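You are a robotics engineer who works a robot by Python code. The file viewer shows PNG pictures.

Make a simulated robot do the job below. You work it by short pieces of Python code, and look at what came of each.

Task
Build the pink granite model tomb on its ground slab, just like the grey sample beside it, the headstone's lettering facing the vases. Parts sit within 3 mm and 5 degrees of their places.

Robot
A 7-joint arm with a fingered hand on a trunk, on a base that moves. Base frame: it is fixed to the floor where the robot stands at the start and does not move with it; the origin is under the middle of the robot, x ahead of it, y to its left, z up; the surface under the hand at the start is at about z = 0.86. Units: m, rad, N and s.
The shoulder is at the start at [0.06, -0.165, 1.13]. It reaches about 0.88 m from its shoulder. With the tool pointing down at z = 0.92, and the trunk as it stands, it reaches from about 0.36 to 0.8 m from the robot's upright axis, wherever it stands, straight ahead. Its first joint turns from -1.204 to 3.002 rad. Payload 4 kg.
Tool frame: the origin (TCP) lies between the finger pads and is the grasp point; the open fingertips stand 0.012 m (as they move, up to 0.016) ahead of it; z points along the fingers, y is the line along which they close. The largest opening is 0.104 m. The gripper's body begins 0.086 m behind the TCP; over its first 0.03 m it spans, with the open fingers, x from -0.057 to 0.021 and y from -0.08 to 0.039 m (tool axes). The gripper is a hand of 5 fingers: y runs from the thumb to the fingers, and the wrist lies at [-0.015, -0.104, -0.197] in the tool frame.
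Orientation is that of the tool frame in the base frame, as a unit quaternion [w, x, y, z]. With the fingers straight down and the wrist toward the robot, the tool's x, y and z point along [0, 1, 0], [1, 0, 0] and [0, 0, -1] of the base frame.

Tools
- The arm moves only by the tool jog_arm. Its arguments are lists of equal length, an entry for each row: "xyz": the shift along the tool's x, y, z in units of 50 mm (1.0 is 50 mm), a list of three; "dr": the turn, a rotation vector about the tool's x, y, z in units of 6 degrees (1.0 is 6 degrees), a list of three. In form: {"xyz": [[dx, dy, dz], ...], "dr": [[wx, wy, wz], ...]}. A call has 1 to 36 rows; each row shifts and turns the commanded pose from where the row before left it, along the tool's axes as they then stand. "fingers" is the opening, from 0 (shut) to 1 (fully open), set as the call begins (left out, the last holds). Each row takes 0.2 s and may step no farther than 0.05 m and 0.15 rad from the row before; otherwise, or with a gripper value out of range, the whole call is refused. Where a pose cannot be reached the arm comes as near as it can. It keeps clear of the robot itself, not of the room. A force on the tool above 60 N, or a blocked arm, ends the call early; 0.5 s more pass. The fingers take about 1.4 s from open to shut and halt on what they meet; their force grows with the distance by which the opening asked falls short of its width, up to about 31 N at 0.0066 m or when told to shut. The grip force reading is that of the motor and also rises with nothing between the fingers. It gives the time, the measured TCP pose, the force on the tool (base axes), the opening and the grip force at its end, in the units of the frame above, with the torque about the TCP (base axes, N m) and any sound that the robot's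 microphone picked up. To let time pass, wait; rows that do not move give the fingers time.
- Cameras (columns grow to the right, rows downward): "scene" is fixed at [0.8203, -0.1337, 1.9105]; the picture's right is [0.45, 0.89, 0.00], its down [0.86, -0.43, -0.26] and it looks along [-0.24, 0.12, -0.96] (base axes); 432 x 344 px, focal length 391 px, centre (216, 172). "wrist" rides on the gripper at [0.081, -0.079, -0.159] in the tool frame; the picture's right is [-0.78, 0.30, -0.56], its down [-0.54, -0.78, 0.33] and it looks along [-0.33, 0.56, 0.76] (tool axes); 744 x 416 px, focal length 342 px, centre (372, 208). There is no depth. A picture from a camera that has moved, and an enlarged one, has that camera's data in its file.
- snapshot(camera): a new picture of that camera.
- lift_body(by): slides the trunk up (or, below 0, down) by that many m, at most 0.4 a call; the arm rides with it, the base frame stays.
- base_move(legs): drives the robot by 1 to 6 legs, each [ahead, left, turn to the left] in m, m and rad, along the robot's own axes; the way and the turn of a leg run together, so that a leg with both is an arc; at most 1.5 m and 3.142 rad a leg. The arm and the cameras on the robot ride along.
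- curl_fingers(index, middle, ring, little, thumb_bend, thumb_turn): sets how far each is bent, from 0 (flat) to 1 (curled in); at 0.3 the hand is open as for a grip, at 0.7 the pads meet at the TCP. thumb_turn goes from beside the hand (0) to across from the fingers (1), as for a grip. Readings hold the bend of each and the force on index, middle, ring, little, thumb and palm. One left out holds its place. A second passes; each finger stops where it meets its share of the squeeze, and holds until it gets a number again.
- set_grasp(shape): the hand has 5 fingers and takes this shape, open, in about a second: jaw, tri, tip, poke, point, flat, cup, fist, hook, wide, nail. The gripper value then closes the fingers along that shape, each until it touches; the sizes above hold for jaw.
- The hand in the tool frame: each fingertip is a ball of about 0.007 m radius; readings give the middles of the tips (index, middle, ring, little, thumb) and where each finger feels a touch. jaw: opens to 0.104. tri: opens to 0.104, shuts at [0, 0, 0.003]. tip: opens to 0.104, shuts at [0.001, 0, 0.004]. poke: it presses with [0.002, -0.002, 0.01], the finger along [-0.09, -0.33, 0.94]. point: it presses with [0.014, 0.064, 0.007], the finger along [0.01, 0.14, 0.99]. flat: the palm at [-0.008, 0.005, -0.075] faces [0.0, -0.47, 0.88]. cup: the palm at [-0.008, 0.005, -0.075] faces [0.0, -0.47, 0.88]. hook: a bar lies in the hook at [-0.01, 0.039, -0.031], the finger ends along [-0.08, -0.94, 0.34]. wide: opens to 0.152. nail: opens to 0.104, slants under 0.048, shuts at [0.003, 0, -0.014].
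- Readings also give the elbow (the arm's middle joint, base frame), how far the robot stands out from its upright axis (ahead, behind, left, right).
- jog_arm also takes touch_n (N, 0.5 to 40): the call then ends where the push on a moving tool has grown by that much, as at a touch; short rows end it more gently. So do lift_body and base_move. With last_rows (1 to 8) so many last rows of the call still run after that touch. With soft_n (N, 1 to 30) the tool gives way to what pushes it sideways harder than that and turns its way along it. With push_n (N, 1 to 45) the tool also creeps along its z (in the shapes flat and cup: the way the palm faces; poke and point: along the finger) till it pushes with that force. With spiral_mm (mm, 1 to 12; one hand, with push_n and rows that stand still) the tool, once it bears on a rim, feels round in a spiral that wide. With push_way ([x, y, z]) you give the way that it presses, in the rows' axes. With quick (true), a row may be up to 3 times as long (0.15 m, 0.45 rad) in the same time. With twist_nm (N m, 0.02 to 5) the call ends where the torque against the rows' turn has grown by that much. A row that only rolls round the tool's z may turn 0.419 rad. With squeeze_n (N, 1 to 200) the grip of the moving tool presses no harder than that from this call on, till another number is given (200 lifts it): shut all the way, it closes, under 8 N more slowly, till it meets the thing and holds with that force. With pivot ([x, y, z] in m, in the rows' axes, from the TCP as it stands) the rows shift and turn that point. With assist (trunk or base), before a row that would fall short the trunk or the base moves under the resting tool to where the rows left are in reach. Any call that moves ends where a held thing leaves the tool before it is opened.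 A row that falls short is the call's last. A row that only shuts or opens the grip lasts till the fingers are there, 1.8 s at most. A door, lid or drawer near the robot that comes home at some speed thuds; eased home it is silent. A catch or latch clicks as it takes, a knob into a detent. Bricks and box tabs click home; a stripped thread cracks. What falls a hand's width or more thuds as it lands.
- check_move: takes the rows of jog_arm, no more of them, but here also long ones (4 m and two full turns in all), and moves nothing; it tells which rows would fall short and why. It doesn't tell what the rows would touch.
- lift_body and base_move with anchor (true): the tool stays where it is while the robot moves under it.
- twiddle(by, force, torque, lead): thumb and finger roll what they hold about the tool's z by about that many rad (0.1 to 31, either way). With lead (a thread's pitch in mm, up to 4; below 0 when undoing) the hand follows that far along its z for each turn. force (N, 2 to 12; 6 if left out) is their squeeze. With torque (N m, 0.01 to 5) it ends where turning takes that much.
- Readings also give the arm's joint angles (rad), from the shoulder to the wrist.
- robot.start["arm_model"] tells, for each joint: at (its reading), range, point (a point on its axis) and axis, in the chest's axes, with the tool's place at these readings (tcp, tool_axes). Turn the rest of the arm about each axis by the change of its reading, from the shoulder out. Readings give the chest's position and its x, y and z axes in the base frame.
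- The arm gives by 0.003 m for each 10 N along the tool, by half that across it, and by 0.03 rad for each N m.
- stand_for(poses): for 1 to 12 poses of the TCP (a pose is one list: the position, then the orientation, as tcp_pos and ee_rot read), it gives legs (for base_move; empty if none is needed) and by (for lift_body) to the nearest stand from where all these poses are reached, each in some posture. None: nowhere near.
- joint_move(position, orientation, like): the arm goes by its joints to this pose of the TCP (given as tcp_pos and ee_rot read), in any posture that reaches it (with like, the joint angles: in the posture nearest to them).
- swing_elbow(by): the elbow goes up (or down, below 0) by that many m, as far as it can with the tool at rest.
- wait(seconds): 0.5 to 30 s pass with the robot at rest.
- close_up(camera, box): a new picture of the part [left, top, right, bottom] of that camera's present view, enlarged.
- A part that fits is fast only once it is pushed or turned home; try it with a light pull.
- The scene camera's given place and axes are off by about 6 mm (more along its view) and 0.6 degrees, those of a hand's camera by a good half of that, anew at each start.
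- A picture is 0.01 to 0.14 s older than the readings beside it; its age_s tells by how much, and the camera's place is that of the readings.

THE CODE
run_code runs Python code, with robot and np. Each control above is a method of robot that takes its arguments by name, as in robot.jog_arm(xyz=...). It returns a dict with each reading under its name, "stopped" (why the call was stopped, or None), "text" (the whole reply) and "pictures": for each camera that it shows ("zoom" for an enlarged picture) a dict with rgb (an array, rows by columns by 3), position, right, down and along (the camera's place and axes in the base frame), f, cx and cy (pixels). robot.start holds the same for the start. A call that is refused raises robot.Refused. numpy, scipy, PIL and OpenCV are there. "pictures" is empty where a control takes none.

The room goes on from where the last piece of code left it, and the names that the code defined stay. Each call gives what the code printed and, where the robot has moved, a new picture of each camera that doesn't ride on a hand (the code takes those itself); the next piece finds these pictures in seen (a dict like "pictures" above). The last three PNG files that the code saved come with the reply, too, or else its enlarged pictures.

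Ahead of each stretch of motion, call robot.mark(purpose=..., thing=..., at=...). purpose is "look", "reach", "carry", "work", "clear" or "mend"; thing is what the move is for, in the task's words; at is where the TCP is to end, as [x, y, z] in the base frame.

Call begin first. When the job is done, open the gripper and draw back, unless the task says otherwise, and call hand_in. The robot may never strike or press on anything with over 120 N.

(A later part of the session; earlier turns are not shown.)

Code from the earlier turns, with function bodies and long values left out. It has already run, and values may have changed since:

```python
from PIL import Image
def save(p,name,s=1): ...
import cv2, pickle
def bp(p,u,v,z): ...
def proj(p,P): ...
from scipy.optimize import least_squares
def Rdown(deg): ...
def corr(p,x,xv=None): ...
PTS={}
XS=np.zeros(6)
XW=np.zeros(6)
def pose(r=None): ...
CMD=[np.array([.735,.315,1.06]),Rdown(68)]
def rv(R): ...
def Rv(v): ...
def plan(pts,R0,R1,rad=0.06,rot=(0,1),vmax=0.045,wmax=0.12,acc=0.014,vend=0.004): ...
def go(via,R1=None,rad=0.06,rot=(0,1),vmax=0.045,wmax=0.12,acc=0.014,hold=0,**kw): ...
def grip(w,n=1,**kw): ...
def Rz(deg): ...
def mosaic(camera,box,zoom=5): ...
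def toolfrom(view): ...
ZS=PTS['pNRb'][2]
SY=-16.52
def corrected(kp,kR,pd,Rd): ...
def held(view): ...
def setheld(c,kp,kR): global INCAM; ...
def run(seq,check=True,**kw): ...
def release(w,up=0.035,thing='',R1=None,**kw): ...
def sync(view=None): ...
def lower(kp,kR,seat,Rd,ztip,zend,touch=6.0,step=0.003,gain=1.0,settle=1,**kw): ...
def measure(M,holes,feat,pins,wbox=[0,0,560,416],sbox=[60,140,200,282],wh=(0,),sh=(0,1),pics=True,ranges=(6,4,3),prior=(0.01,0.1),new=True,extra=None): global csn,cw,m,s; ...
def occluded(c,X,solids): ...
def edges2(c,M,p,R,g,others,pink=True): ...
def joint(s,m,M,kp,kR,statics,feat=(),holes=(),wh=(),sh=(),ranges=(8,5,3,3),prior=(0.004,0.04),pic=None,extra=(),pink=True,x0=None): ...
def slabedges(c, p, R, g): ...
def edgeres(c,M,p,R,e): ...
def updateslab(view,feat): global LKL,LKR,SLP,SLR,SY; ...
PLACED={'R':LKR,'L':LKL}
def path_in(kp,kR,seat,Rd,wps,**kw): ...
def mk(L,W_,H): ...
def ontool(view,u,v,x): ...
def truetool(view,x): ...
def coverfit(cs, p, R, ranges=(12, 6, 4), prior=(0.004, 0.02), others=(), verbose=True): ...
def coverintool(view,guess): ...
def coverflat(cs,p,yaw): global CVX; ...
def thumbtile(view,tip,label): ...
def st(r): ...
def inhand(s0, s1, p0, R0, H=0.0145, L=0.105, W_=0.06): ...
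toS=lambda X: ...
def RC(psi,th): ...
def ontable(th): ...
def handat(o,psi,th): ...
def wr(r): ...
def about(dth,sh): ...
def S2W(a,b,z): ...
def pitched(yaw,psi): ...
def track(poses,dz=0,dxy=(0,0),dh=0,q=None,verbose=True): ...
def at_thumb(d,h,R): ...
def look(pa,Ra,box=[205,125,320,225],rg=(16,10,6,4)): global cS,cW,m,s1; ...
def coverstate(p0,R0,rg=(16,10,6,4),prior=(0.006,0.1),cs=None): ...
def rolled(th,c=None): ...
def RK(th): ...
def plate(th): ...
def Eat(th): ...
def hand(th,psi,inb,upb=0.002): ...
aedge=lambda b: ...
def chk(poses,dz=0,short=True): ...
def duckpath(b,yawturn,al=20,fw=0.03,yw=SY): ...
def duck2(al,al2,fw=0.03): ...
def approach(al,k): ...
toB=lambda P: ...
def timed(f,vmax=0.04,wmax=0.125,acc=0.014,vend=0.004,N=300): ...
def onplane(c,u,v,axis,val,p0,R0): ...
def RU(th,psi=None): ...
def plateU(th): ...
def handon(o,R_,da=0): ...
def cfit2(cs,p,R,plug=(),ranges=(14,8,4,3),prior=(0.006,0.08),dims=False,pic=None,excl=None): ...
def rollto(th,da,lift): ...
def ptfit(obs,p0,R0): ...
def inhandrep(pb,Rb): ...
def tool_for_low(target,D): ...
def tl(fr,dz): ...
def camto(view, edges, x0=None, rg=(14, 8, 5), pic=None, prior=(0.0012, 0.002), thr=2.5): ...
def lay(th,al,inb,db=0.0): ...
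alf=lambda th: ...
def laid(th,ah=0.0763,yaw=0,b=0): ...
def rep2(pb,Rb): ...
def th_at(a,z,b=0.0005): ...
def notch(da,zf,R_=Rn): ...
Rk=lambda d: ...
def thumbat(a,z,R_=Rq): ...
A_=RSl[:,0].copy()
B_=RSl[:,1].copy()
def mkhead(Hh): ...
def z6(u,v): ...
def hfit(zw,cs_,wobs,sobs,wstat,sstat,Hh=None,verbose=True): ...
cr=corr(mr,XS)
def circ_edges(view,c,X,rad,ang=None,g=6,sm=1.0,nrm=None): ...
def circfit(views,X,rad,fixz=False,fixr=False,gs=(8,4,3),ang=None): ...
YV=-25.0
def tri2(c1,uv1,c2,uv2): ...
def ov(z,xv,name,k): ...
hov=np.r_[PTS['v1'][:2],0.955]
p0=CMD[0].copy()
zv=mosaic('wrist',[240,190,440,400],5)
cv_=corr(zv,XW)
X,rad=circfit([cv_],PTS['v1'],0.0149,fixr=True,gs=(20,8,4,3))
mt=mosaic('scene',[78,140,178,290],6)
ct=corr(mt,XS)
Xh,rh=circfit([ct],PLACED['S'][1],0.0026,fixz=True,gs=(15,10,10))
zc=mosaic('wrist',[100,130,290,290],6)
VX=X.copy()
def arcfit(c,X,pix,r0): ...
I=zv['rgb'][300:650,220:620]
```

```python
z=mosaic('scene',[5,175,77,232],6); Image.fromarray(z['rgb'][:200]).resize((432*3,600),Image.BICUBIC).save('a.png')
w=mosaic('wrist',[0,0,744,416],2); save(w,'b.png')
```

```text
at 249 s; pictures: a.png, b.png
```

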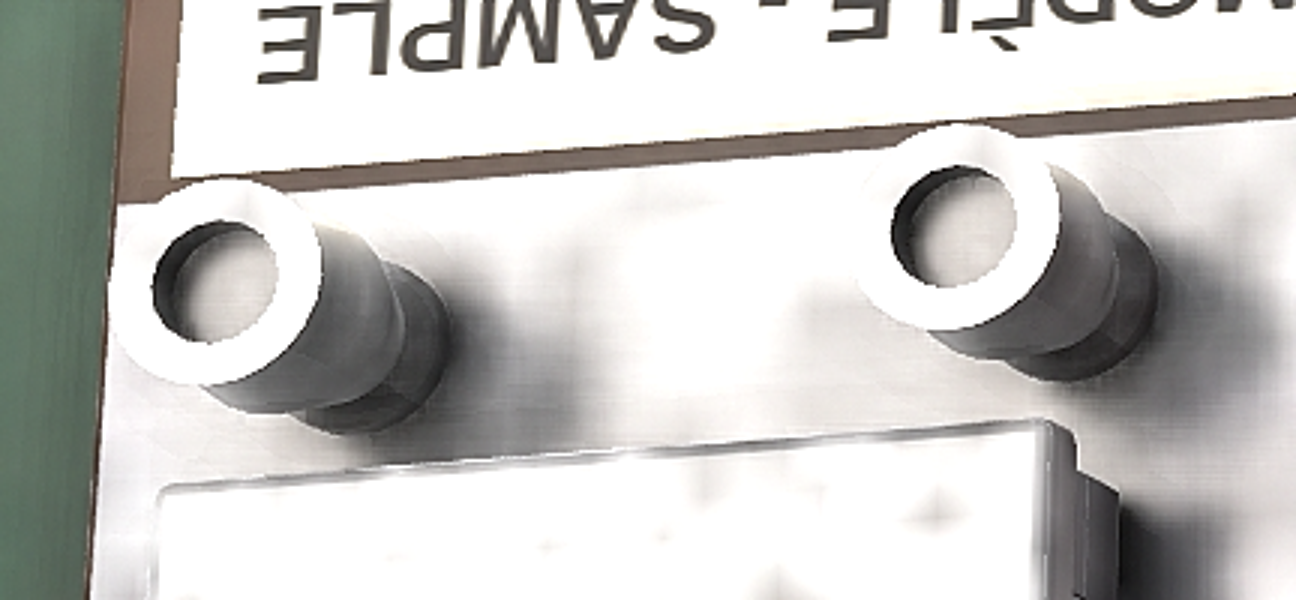

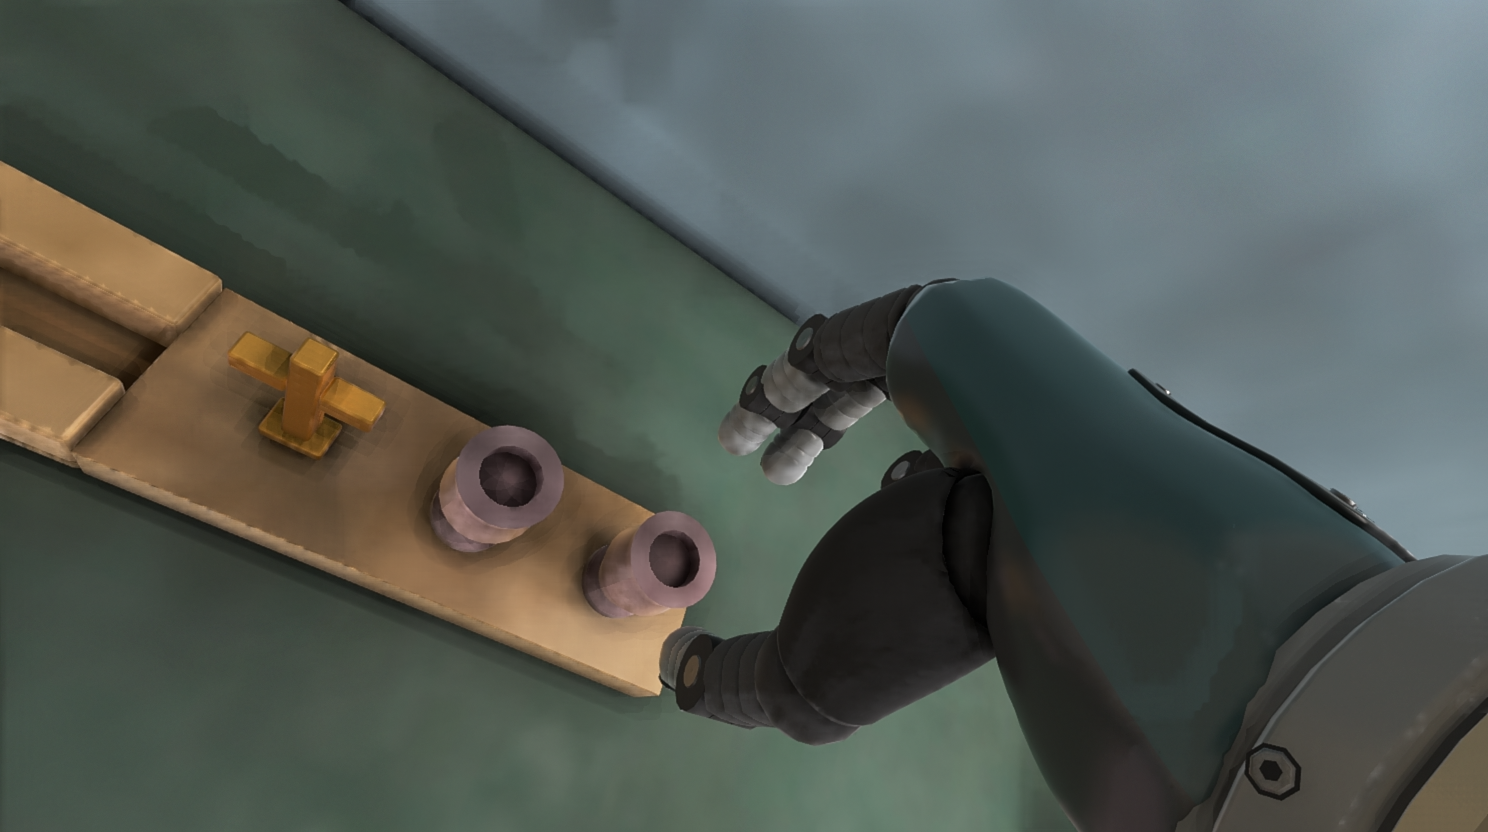

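```python
def resync(view):
    p1,R1=pose(); p2,R2=toolfrom(view); CMD[0]=(p1+p2)/2; CMD[1]=Rv(rv(R2@R1.T)/2)@R1
resync(zv)
Rg=Rdown(YV); tgt=np.r_[0.8362,-0.0030,0.9269-0.0062]-Rg[:,1]*0.0008
robot.mark(purpose='reach',thing='vase',at=tgt.tolist())
r=go([np.r_[tgt[:2],0.942],tgt],Rg,rad=0.01,vmax=0.015,acc=0.008)
r=grip(0.0,1,squeeze_n=8)
print(r.get('touch'))
zv=mosaic('wrist',[280,180,430,330],6); save(zv,'a.png',1.3)
```

```text
tcp_pos [0.8363, -0.0014, 0.9219]; ee_rot [-0.003, 0.842, 0.539, 0.0]; contact_force [-0.2, -0.4, -0.2]; torque [0.04, -0.02, 0.0]; gripper_width 0.0519; grip_force 0.1; joint angles [1.276, 0.34, -1.484, 1.401, 0.702, -1.239, 1.213]; elbow [0.4677, -0.1482, 1.1464]; stopped None; 
rows 4 t 251.1 err mm [0.8 1.3 1.2] mrad [5.1 3.2 4.4] mean None
tcp_pos [0.8363, -0.0012, 0.9218]; ee_rot [-0.003, 0.842, 0.539, 0.0]; contact_force [0.6, -0.4, 1.0]; gripper_width 0.0227; grip_force 5.3; finger forces [2.8, 2.6, 0.0, 0.0, 5.3, 0.0]; fingertips [[0.0093, 0.0173, 0.0043], [-0.0088, 0.0192, 0.0041], [-0.0251, -0.0068, -0.0599], [-0.0354, -0.0071, -0.0673], [0.0002, -0.021, 0.0031]]; stopped None; 
[[0.0063, 0.012, 0.0043], [-0.006, 0.0141, 0.0044], None, None, [-0.0011, -0.0151, 0.0025]]
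at 253 s; pictures: scene, a.png
```

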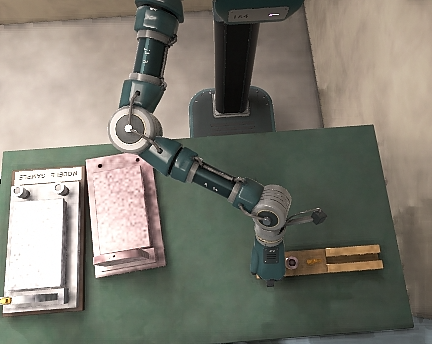

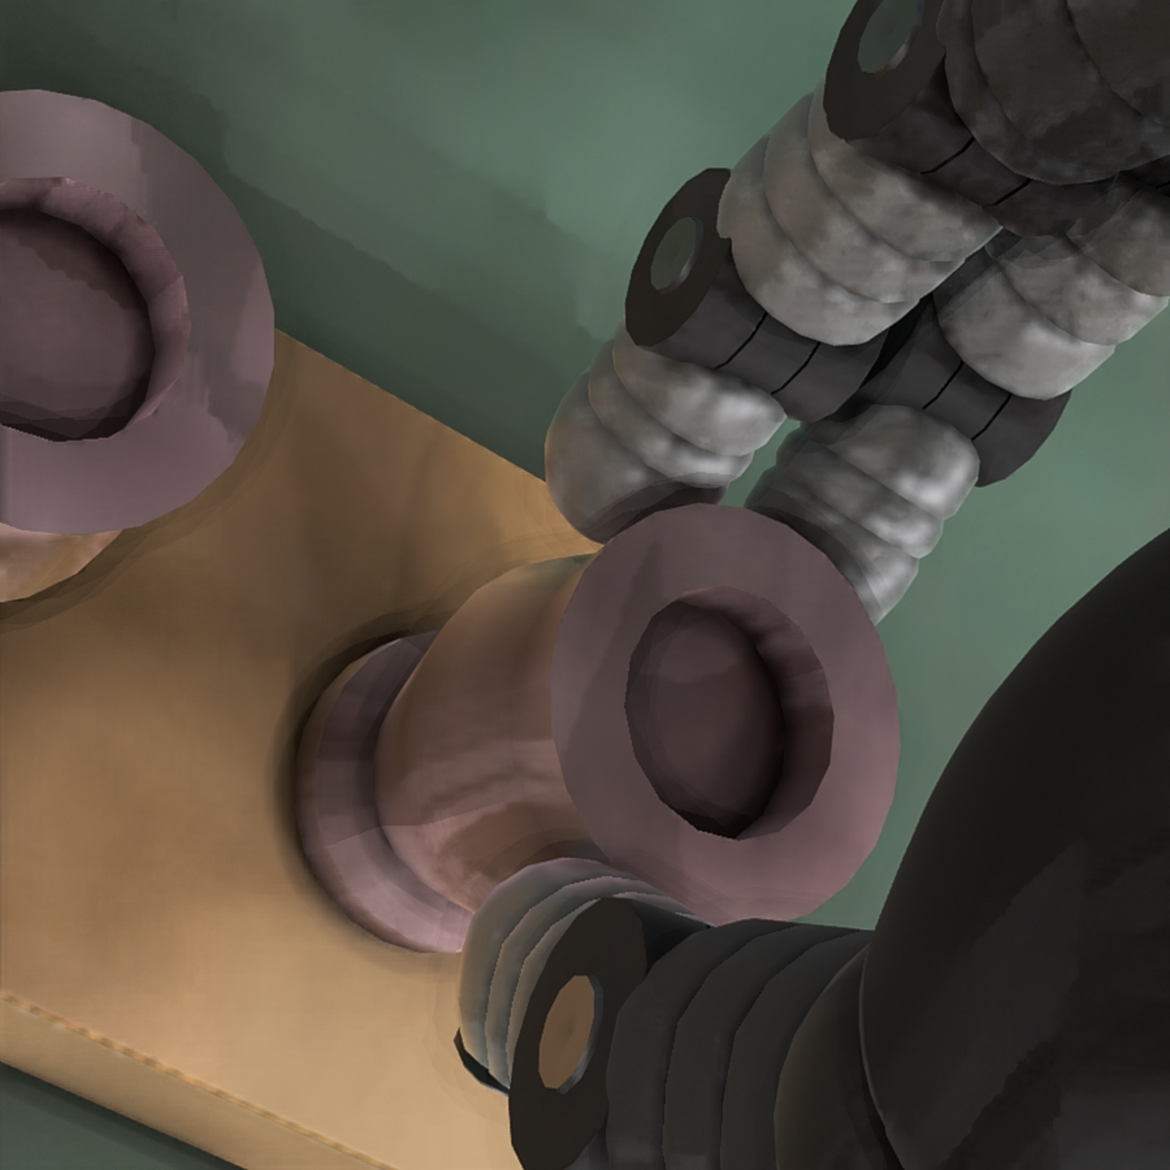

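```python
resync(zv)
cv_=corr(zv,XW); X,rad=circfit([cv_],VX,0.0088,fixr=True,gs=(25,10,5,3)); print('rim in tool',CMD[1].T@(X-toolfrom(zv)[0]))
YP=SY-85; Rp=Rdown(YP)
p0=CMD[0].copy(); h=PTS['vh1']
robot.mark(purpose='carry',thing='vase',at=[h[0],h[1],0.918])
seq=[(p0+[0,0,d],CMD[1].copy()) for d in (0.004,0.011)]
pts=[p0+[0,0,0.011],p0+[0,0,0.085],np.r_[h[:2],1.02],np.r_[h[:2],0.944]]
seq+=plan(pts,CMD[1],Rp,0.045,(0.08,0.88),0.045,0.12,0.013)
print(len(seq)); print([np.round(toS(q[0]),3).tolist() for q in seq[-7:]])
r=run(seq)
zv=mosaic('wrist',[250,180,440,350],6); save(zv,'a.png',1.2)
mt=mosaic('scene',[70,120,170,200],6); save(mt,'b.png',2)
```

```text
circle [ 0.8338 -0.0017  0.9288] 0.0088 [45] mad 0.99
rim in tool [-0.0011 -0.001  -0.0068]
21
[[-0.048, 0.05, 1.017], [-0.075, 0.017, 1.018], [-0.103, -0.016, 1.019], [-0.128, -0.045, 1.006], [-0.134, -0.052, 0.975], [-0.134, -0.052, 0.954], [-0.134, -0.052, 0.944]]
tcp_pos [0.398, -0.287, 0.9444]; ee_rot [0.003, 0.994, -0.106, -0.002]; contact_force [-0.5, 0.8, 0.3]; torque [-0.01, -0.01, 0.01]; gripper_width 0.0219; grip_force 7.5; joint angles [1.045, 1.543, -1.398, 2.262, 0.782, -1.682, 2.173]; elbow [0.1077, -0.2634, 1.2287]; stopped None; 
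rows 21 t 257.8 err mm [ 1.1 -0.1  0.4] mrad [-5.6  4.6 -5.5] mean None
at 258 s; pictures: scene, a.png, b.png
```

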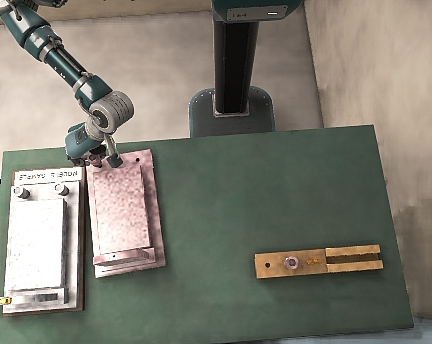

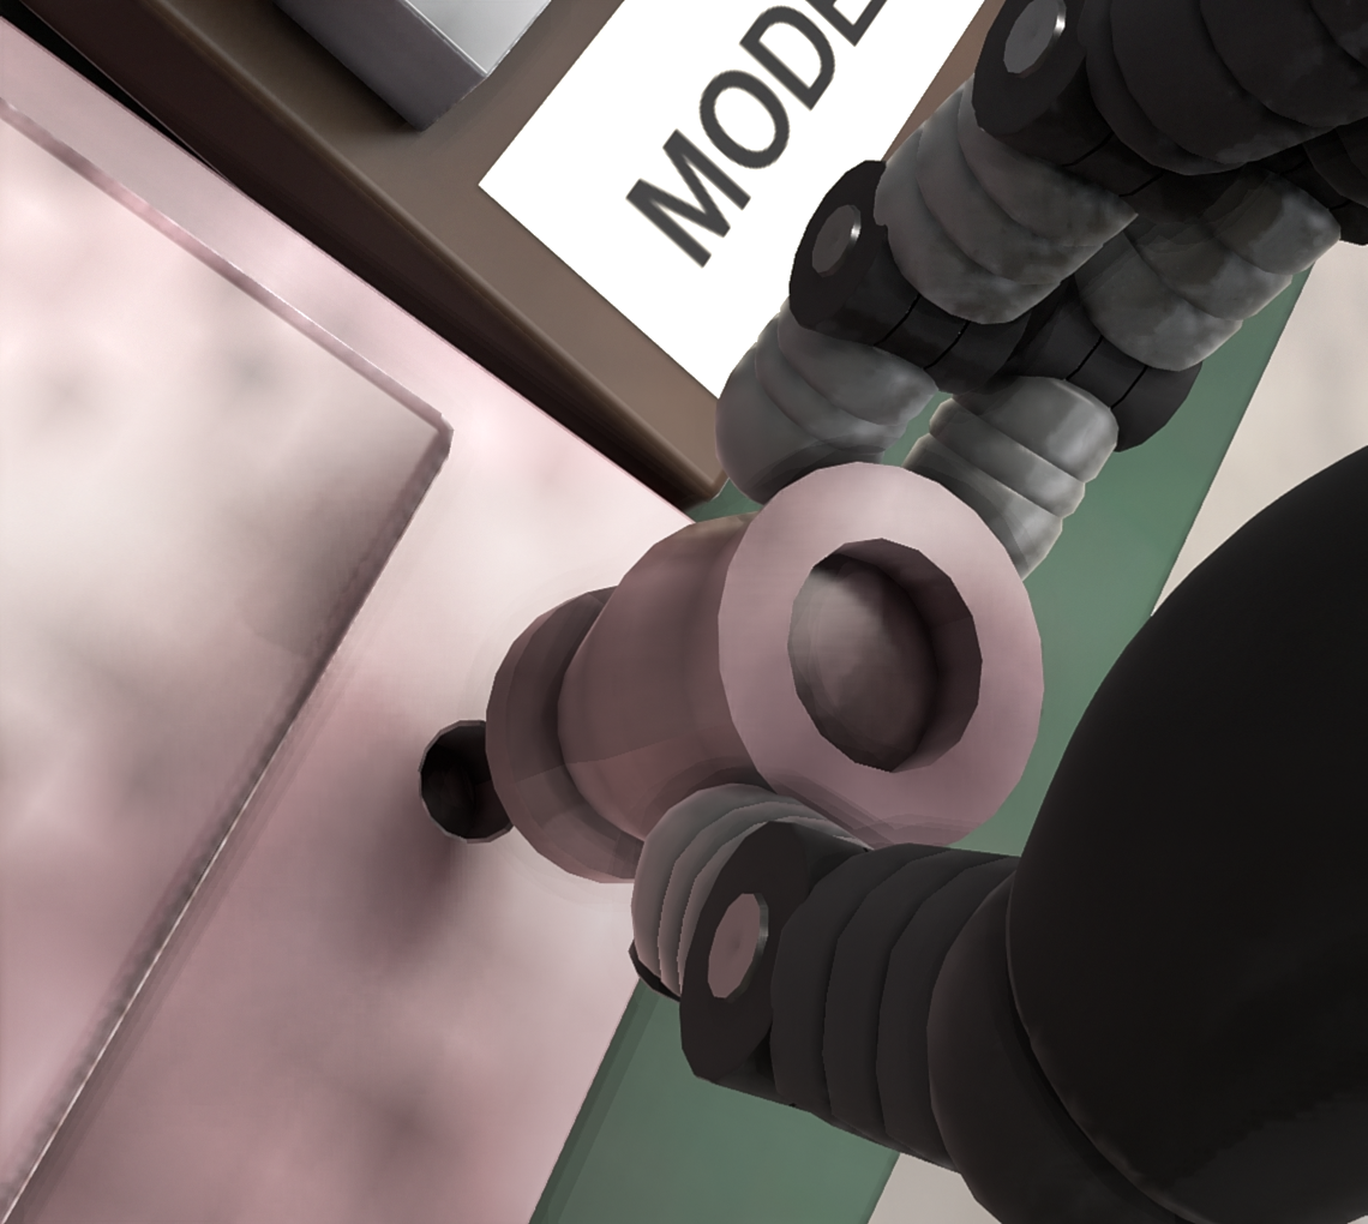

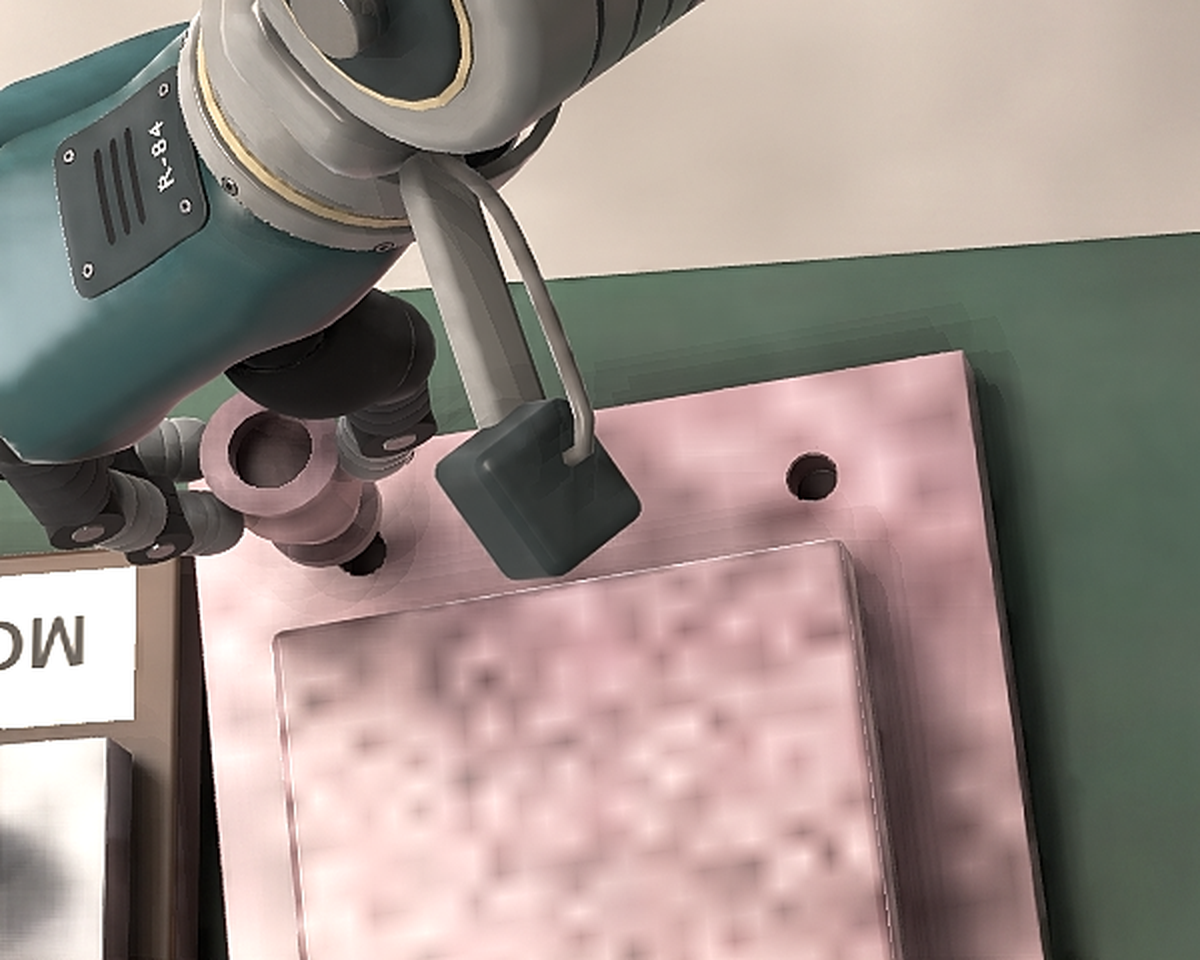

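```python
def pedges(c,P,Tn,g,thr=2.5,sm=1.0):
    im=c.setdefault('sm_',cv2.GaussianBlur(c['rgb'].astype(np.float32),(0,0),sm)); out=[]
    for i,(X,t) in enumerate(zip(P,Tn)):
        uv=proj(c,X); tv=proj(c,X+t*1e-4)-uv; tv/=np.linalg.norm(tv); n=np.array([-tv[1],tv[0]])
        tt=np.arange(-g-2,g+2.01,0.25); Q=uv+tt[None,:,None]*n+np.arange(-2,3,1)[:,None,None]*tv
        if Q.min()<1 or Q[...,0].max()>im.shape[1]-2 or Q[...,1].max()>im.shape[0]-2: continue
        pr=cv2.remap(im,Q[...,0].astype(np.float32),Q[...,1].astype(np.float32),cv2.INTER_LINEAR).mean(0); gg=np.linalg.norm(np.gradient(pr,0.25,axis=0),axis=1)
        k=np.argmax(gg[8:-8])+8
        if gg[k]>thr and 8<k<len(tt)-9: out.append((i,*(uv+n*tt[k]),*n))
    return np.array(out).reshape(-1,5)
def ring(r,h,ang): a=np.radians(ang); return np.c_[r*np.cos(a),r*np.sin(a),-h+0*a],np.c_[-np.sin(a),np.cos(a),0*a]
VH=0.0421
def vfit(zv,mt,rim,hole,R0=np.eye(3),gs=(2.0,1.0,0.6,0.5),usehole=True):
    cs=corr(mt,XS); x=np.zeros(11); sm=cv2.GaussianBlur(zv['rgb'].astype(np.float32),(0,0),1.0)
    def un(x): c=corr(zv,XW,x[:6]); c['sm_']=sm; return c,rim+x[6:9],Rv([x[9],x[10],0])@R0
    def az(c): d=c['position']-rim; return np.degrees(np.arctan2(d[1],d[0]))
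    full=np.arange(0,360,8.); c=un(x)[0]
    def cat(l): return np.vstack([a for a,b in l]),np.vstack([b for a,b in l])
    Mw=cat([ring(.0088,0,full),ring(.0149,0,full),ring(.0132,VH,az(c)+np.arange(-72,40,4.))])
    Ms=cat([ring(.0088,0,full),ring(.0149,0,full),ring(.0132,VH,az(cs)+np.arange(-70,71,6.))])
    Hh=ring(.0057,0,az(c)+np.arange(-100,101,8.)); Hh=(Hh[0]+hole,Hh[1])
    segs=[((-.159,-.0899,ZS),(-.05,-.0899,ZS)),((-.159,-.0899,ZS),(-.159,.09,ZS)),((-.159,.09,ZS),(-.05,.09,ZS))]
    St=cat(([Hh] if usehole else [])+[(np.array([S2W(*a)+(S2W(*b)-S2W(*a))*t for t in np.linspace(0,1,25)]),np.tile((S2W(*b)-S2W(*a))/np.linalg.norm(S2W(*b)-S2W(*a)),(25,1))) for a,b in segs])
    for g in gs:
        c,p,R=un(x); pw=c['f']/((p-c['position'])@c['along'])/1000; ps=cs['f']/((p-cs['position'])@cs['along'])/1000
        Ew=pedges(c,Mw[0]@R.T+p,Mw[1]@R.T,g*pw); Es=pedges(cs,Ms[0]@R.T+p,Ms[1]@R.T,max(2,g*ps)); Et=pedges(c,*St,g*pw)
        er=lambda c,P,e: ((proj(c,P[e[:,0].astype(int)])-e[:,1:3])*e[:,3:5]).sum(1)
        def f(x):
            c,p,R=un(x); return np.r_[x[:3]/.0012,x[3:6]/.002,x[6:9]/.005,x[9:]/.08,er(c,Mw[0]@R.T+p,Ew)/1.5,er(cs,Ms[0]@R.T+p,Es)/0.6,er(c,St[0],Et)/1.5]
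        s=least_squares(f,x,x_scale=.001,loss='cauchy'); x=s.x
    c,p,R=un(x); sd=np.sqrt(np.diag(np.linalg.inv(s.jac.T@s.jac)))
    print('cam',(x[:6]*1e3).round(1),'n',len(Ew),len(Es),len(Et),'mad',[np.median(abs(e)).round(2) for e in(er(c,Mw[0]@R.T+p,Ew),er(cs,Ms[0]@R.T+p,Es),er(c,St[0],Et))],'sd',(sd[6:]*1e3).round(1))
    for nm,d in(('rim',0),('foot',.044),('peg',.056)):
        q=p-R[:,2]*d-hole; print(nm,'along,across,up mm',np.round([q@A_*1e3,q@B_*1e3,q[2]*1e3],1))
    ims=[]
    for cc,P,k in((c,np.vstack([Mw[0]@R.T+p,St[0]]),1),(cs,np.vstack([Ms[0]@R.T+p,Hh[0]]),3)):
        I=cv2.resize(cc['rgb'],None,fx=k,fy=k,interpolation=cv2.INTER_CUBIC)
        for q in (proj(cc,P)+.5)*k-.5:
            if abs(q).max()<4000: cv2.circle(I,tuple(np.round(q*16).astype(int)),20,(0,255,0),-1,cv2.LINE_AA,4)
        u,v=((proj(cc,p-R[:,2]*.03)+.5)*k).astype(int); ims.append(np.array(Image.fromarray(I).crop((u-350,v-300,u+350,v+300))))
    Image.fromarray(np.hstack(ims)).save('t.png')
    return c,p,R
cv_=corr(zv,XW); tp,tR=toolfrom(zv)
X,rad=circfit([cv_],tp+tR@np.array([-0.0011,-0.001,-0.0068]),0.0088,fixr=True,gs=(25,10,5,3))
c,vp,vR=vfit(zv,mt,X,PTS['vh1'])
```

```text
circle [ 0.3971 -0.2855  0.9522] 0.0088 [45] mad 0.87
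cam [-0.7  0.6 -2.  -0.6 -4.5  0.7] n 116 103 52 mad [np.float64(0.51), np.float64(0.25), np.float64(0.32)] sd [0.2 0.1 0.6 2.4 1.7]
rim along,across,up mm [-1.7  1.1 70.6]
foot along,across,up mm [-1.   0.1 26.6]
peg along,across,up mm [-0.8 -0.2 14.6]
at 258 s; pictures: t.png
```

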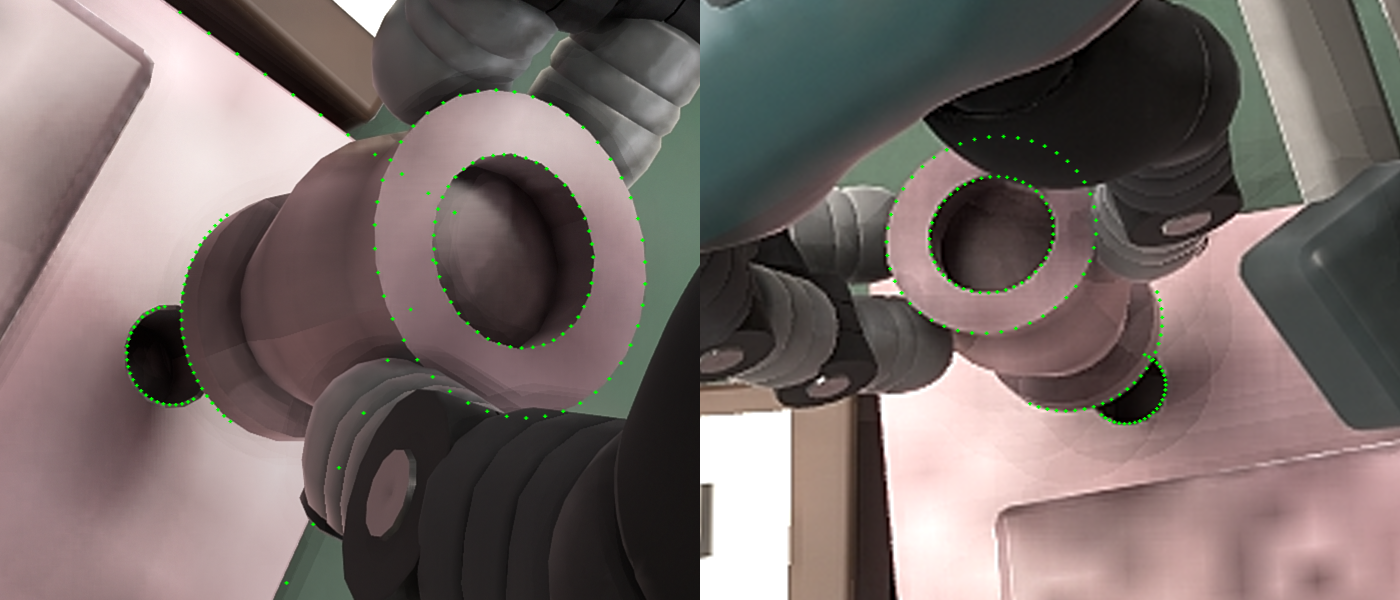

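```python
setheld(c,vp,vR)
foot=vp-vR[:,2]*0.044
p1,R1=corrected(foot,vR,PTS['vh1']+[0,0,0.018],np.eye(3))
seq=[(p1,R1)]+[(p1-[0,0,d],R1) for d in (0.003,0.006,0.009,0.0125,0.016,0.0185,0.021)]
r=run(seq,touch_n=3.0)
zv=mosaic('wrist',[250,180,440,350],6); mt=mosaic('scene',[70,120,170,200],6)
p_,R_=held(zv); c,vp,vR=vfit(zv,mt,p_,PTS['vh1'],R_,usehole=False)
```

```text
tcp_pos [0.3985, -0.2882, 0.9185]; ee_rot [-0.01, 0.994, -0.105, -0.004]; contact_force [0.1, 0.2, -0.1]; torque [0.0, -0.01, -0.01]; gripper_width 0.022; grip_force 7.9; joint angles [1.0, 1.518, -1.422, 2.211, 0.763, -1.616, 2.189]; elbow [0.1182, -0.2631, 1.2235]; stopped stopped in row 8: the force on the tool changed by as much as was asked; the commanded pose now lies on the row's line, as far along as the tool got; 
rows 8 t 260.2 err mm [0.4 0.1 0. ] mrad [-6.1 -1.7 -3.5] mean None
cam [-0.9  0.5 -0.5  0.9  2.3 -0.2] n 113 89 18 mad [np.float64(0.48), np.float64(0.27), np.float64(0.44)] sd [0.2 0.1 0.5 3.  3.5]
rim along,across,up mm [-0.4  0.4 44.5]
foot along,across,up mm [-0.2  0.5  0.5]
peg along,across,up mm [ -0.1   0.6 -11.5]
at 260 s; pictures: scene, t.png
```

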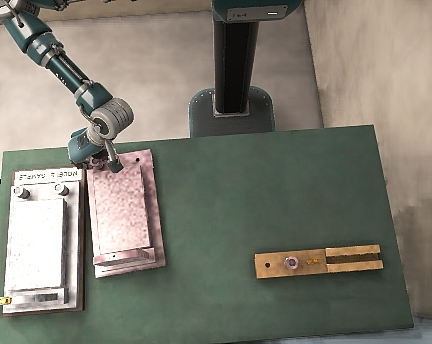

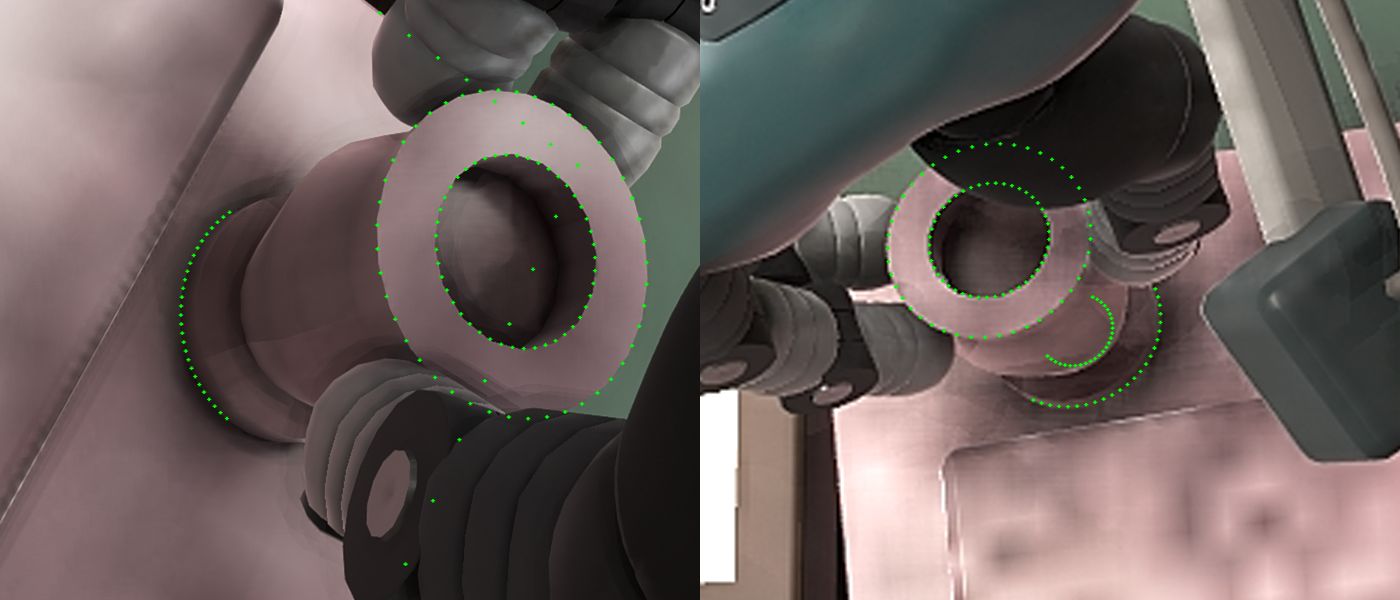

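```python
resync(zv)
r=release(0.5,0.036,'vase')
hov=np.r_[PTS['v2'][:2],0.953]
robot.mark(purpose='reach',thing='vase',at=[hov[0],hov[1],0.921])
p0=CMD[0].copy(); d=hov-p0; d[2]=0; d/=np.linalg.norm(d)
r=go([p0+d*0.06+[0,0,0.04],np.r_[hov[:2]-0.01*d[:2],1.0],hov],Rdown(YV),rad=0.05,rot=(0.05,0.88))
zv=mosaic('wrist',[240,190,440,400],5); save(zv,'a.png')
zc=mosaic('wrist',[180,160,330,300],6); save(zc,'b.png',1.3)
cv_=corr(zv,XW); X,rad=circfit([cv_],PTS['v2'],0.0149,fixr=True,gs=(20,8,4,3)); print(pose()[0],toolfrom(zv)[0])
```

```text
tcp_pos [0.3962, -0.2878, 0.9539]; ee_rot [-0.011, 0.994, -0.105, -0.004]; contact_force [0.0, 0.1, 0.7]; torque [-0.01, 0.0, 0.01]; gripper_width 0.052; grip_force 0.0; joint angles [1.049, 1.557, -1.358, 2.251, 0.836, -1.679, 2.129]; elbow [0.1052, -0.2622, 1.2317]; stopped None; 
rows 4 t 262.5 err mm [-2.1  0.3  0.4] mrad [ 1.8 -0.6 -1.4] mean None
tcp_pos [0.8549, 0.0514, 0.955]; ee_rot [-0.002, 0.844, 0.536, 0.0]; contact_force [-0.7, -0.1, -0.5]; torque [0.0, -0.03, -0.02]; gripper_width 0.052; grip_force 0.2; joint angles [1.309, 0.204, -1.442, 1.34, 0.7, -1.335, 1.229]; elbow [0.4952, -0.1097, 1.1549]; stopped None; 
rows 18 t 266.5 err mm [-2.4  2.9  2. ] mrad [ 3.4  2.1 -2.8] mean None
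circle [0.8566 0.0486 0.9267] 0.0149 [44] mad 0.27
[0.8549 0.0514 0.955 ] [0.8542 0.0508 0.9553]
at 267 s; pictures: scene, a.png, b.png
```

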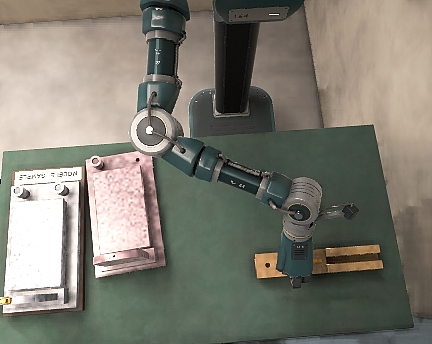

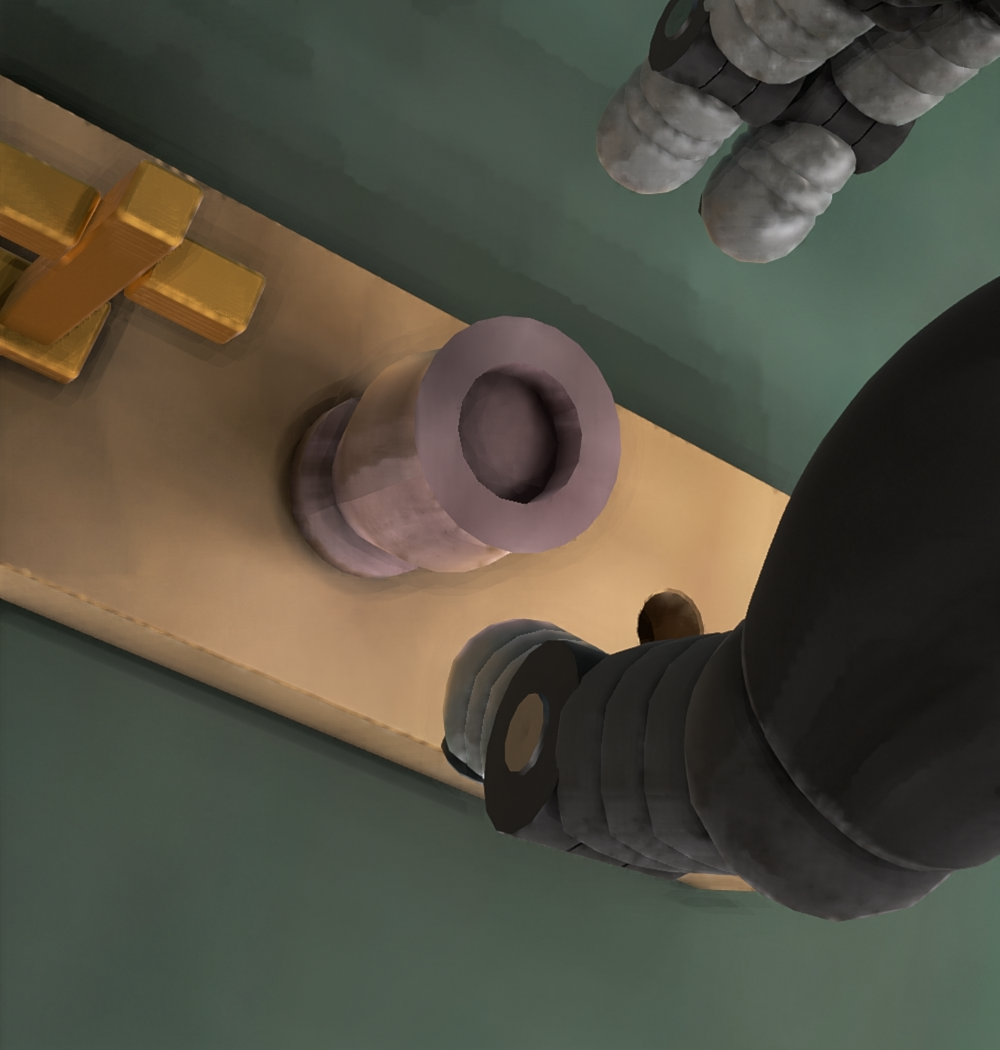

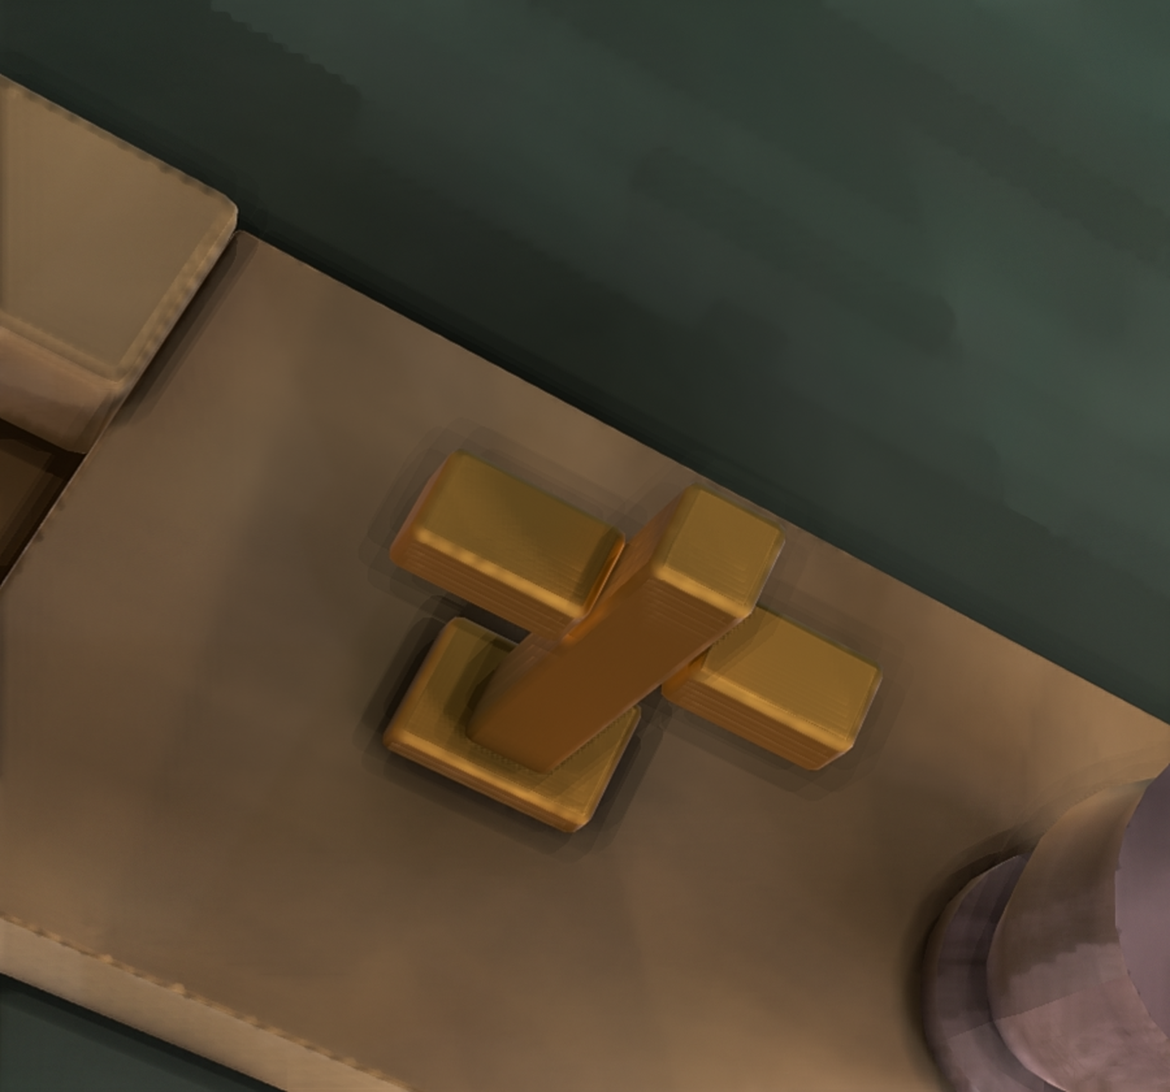

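```python
zcB=zc
resync(zv); VX=X.copy()
Rg=Rdown(YV); tgt=np.r_[0.8570,0.0487,0.9267-0.0055]-Rg[:,1]*0.0003
robot.mark(purpose='reach',thing='vase',at=tgt.tolist())
r=go([np.r_[tgt[:2],0.942],tgt],Rg,rad=0.01,vmax=0.015,acc=0.008)
r=grip(0.0,1,squeeze_n=8)
print(r.get('touch'))
zv=mosaic('wrist',[280,180,430,330],6); save(zv,'a.png',1.0)
zcC=mosaic('wrist',[170,110,330,270],6); save(zcC,'b.png',1.3)
```

```text
tcp_pos [0.8584, 0.0469, 0.9221]; ee_rot [-0.001, 0.843, 0.539, 0.0]; contact_force [0.1, 0.2, -0.1]; torque [0.04, -0.01, 0.02]; gripper_width 0.052; grip_force 0.1; joint angles [1.264, 0.197, -1.473, 1.288, 0.667, -1.26, 1.23]; elbow [0.4949, -0.1078, 1.1404]; stopped None; 
rows 4 t 267.7 err mm [ 1.7 -1.9  0.9] mrad [1.7 1.1 3.3] mean None
tcp_pos [0.8582, 0.0468, 0.9222]; ee_rot [-0.002, 0.843, 0.539, 0.0]; contact_force [0.6, 1.1, 0.2]; gripper_width 0.0221; grip_force 5.8; finger forces [4.4, 2.0, 0.0, 0.0, 6.5, 0.1]; fingertips [[0.0094, 0.0155, 0.0032], [-0.0077, 0.0161, 0.0042], [-0.0249, -0.007, -0.0575], [-0.0357, -0.0078, -0.0642], [0.0003, -0.0224, 0.0028]]; stopped None; 
[[0.0066, 0.0122, 0.0044], [-0.0059, 0.0111, 0.0034], None, None, [0.0001, -0.0169, 0.0035]]
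at 269 s; pictures: scene, a.png, b.png
```

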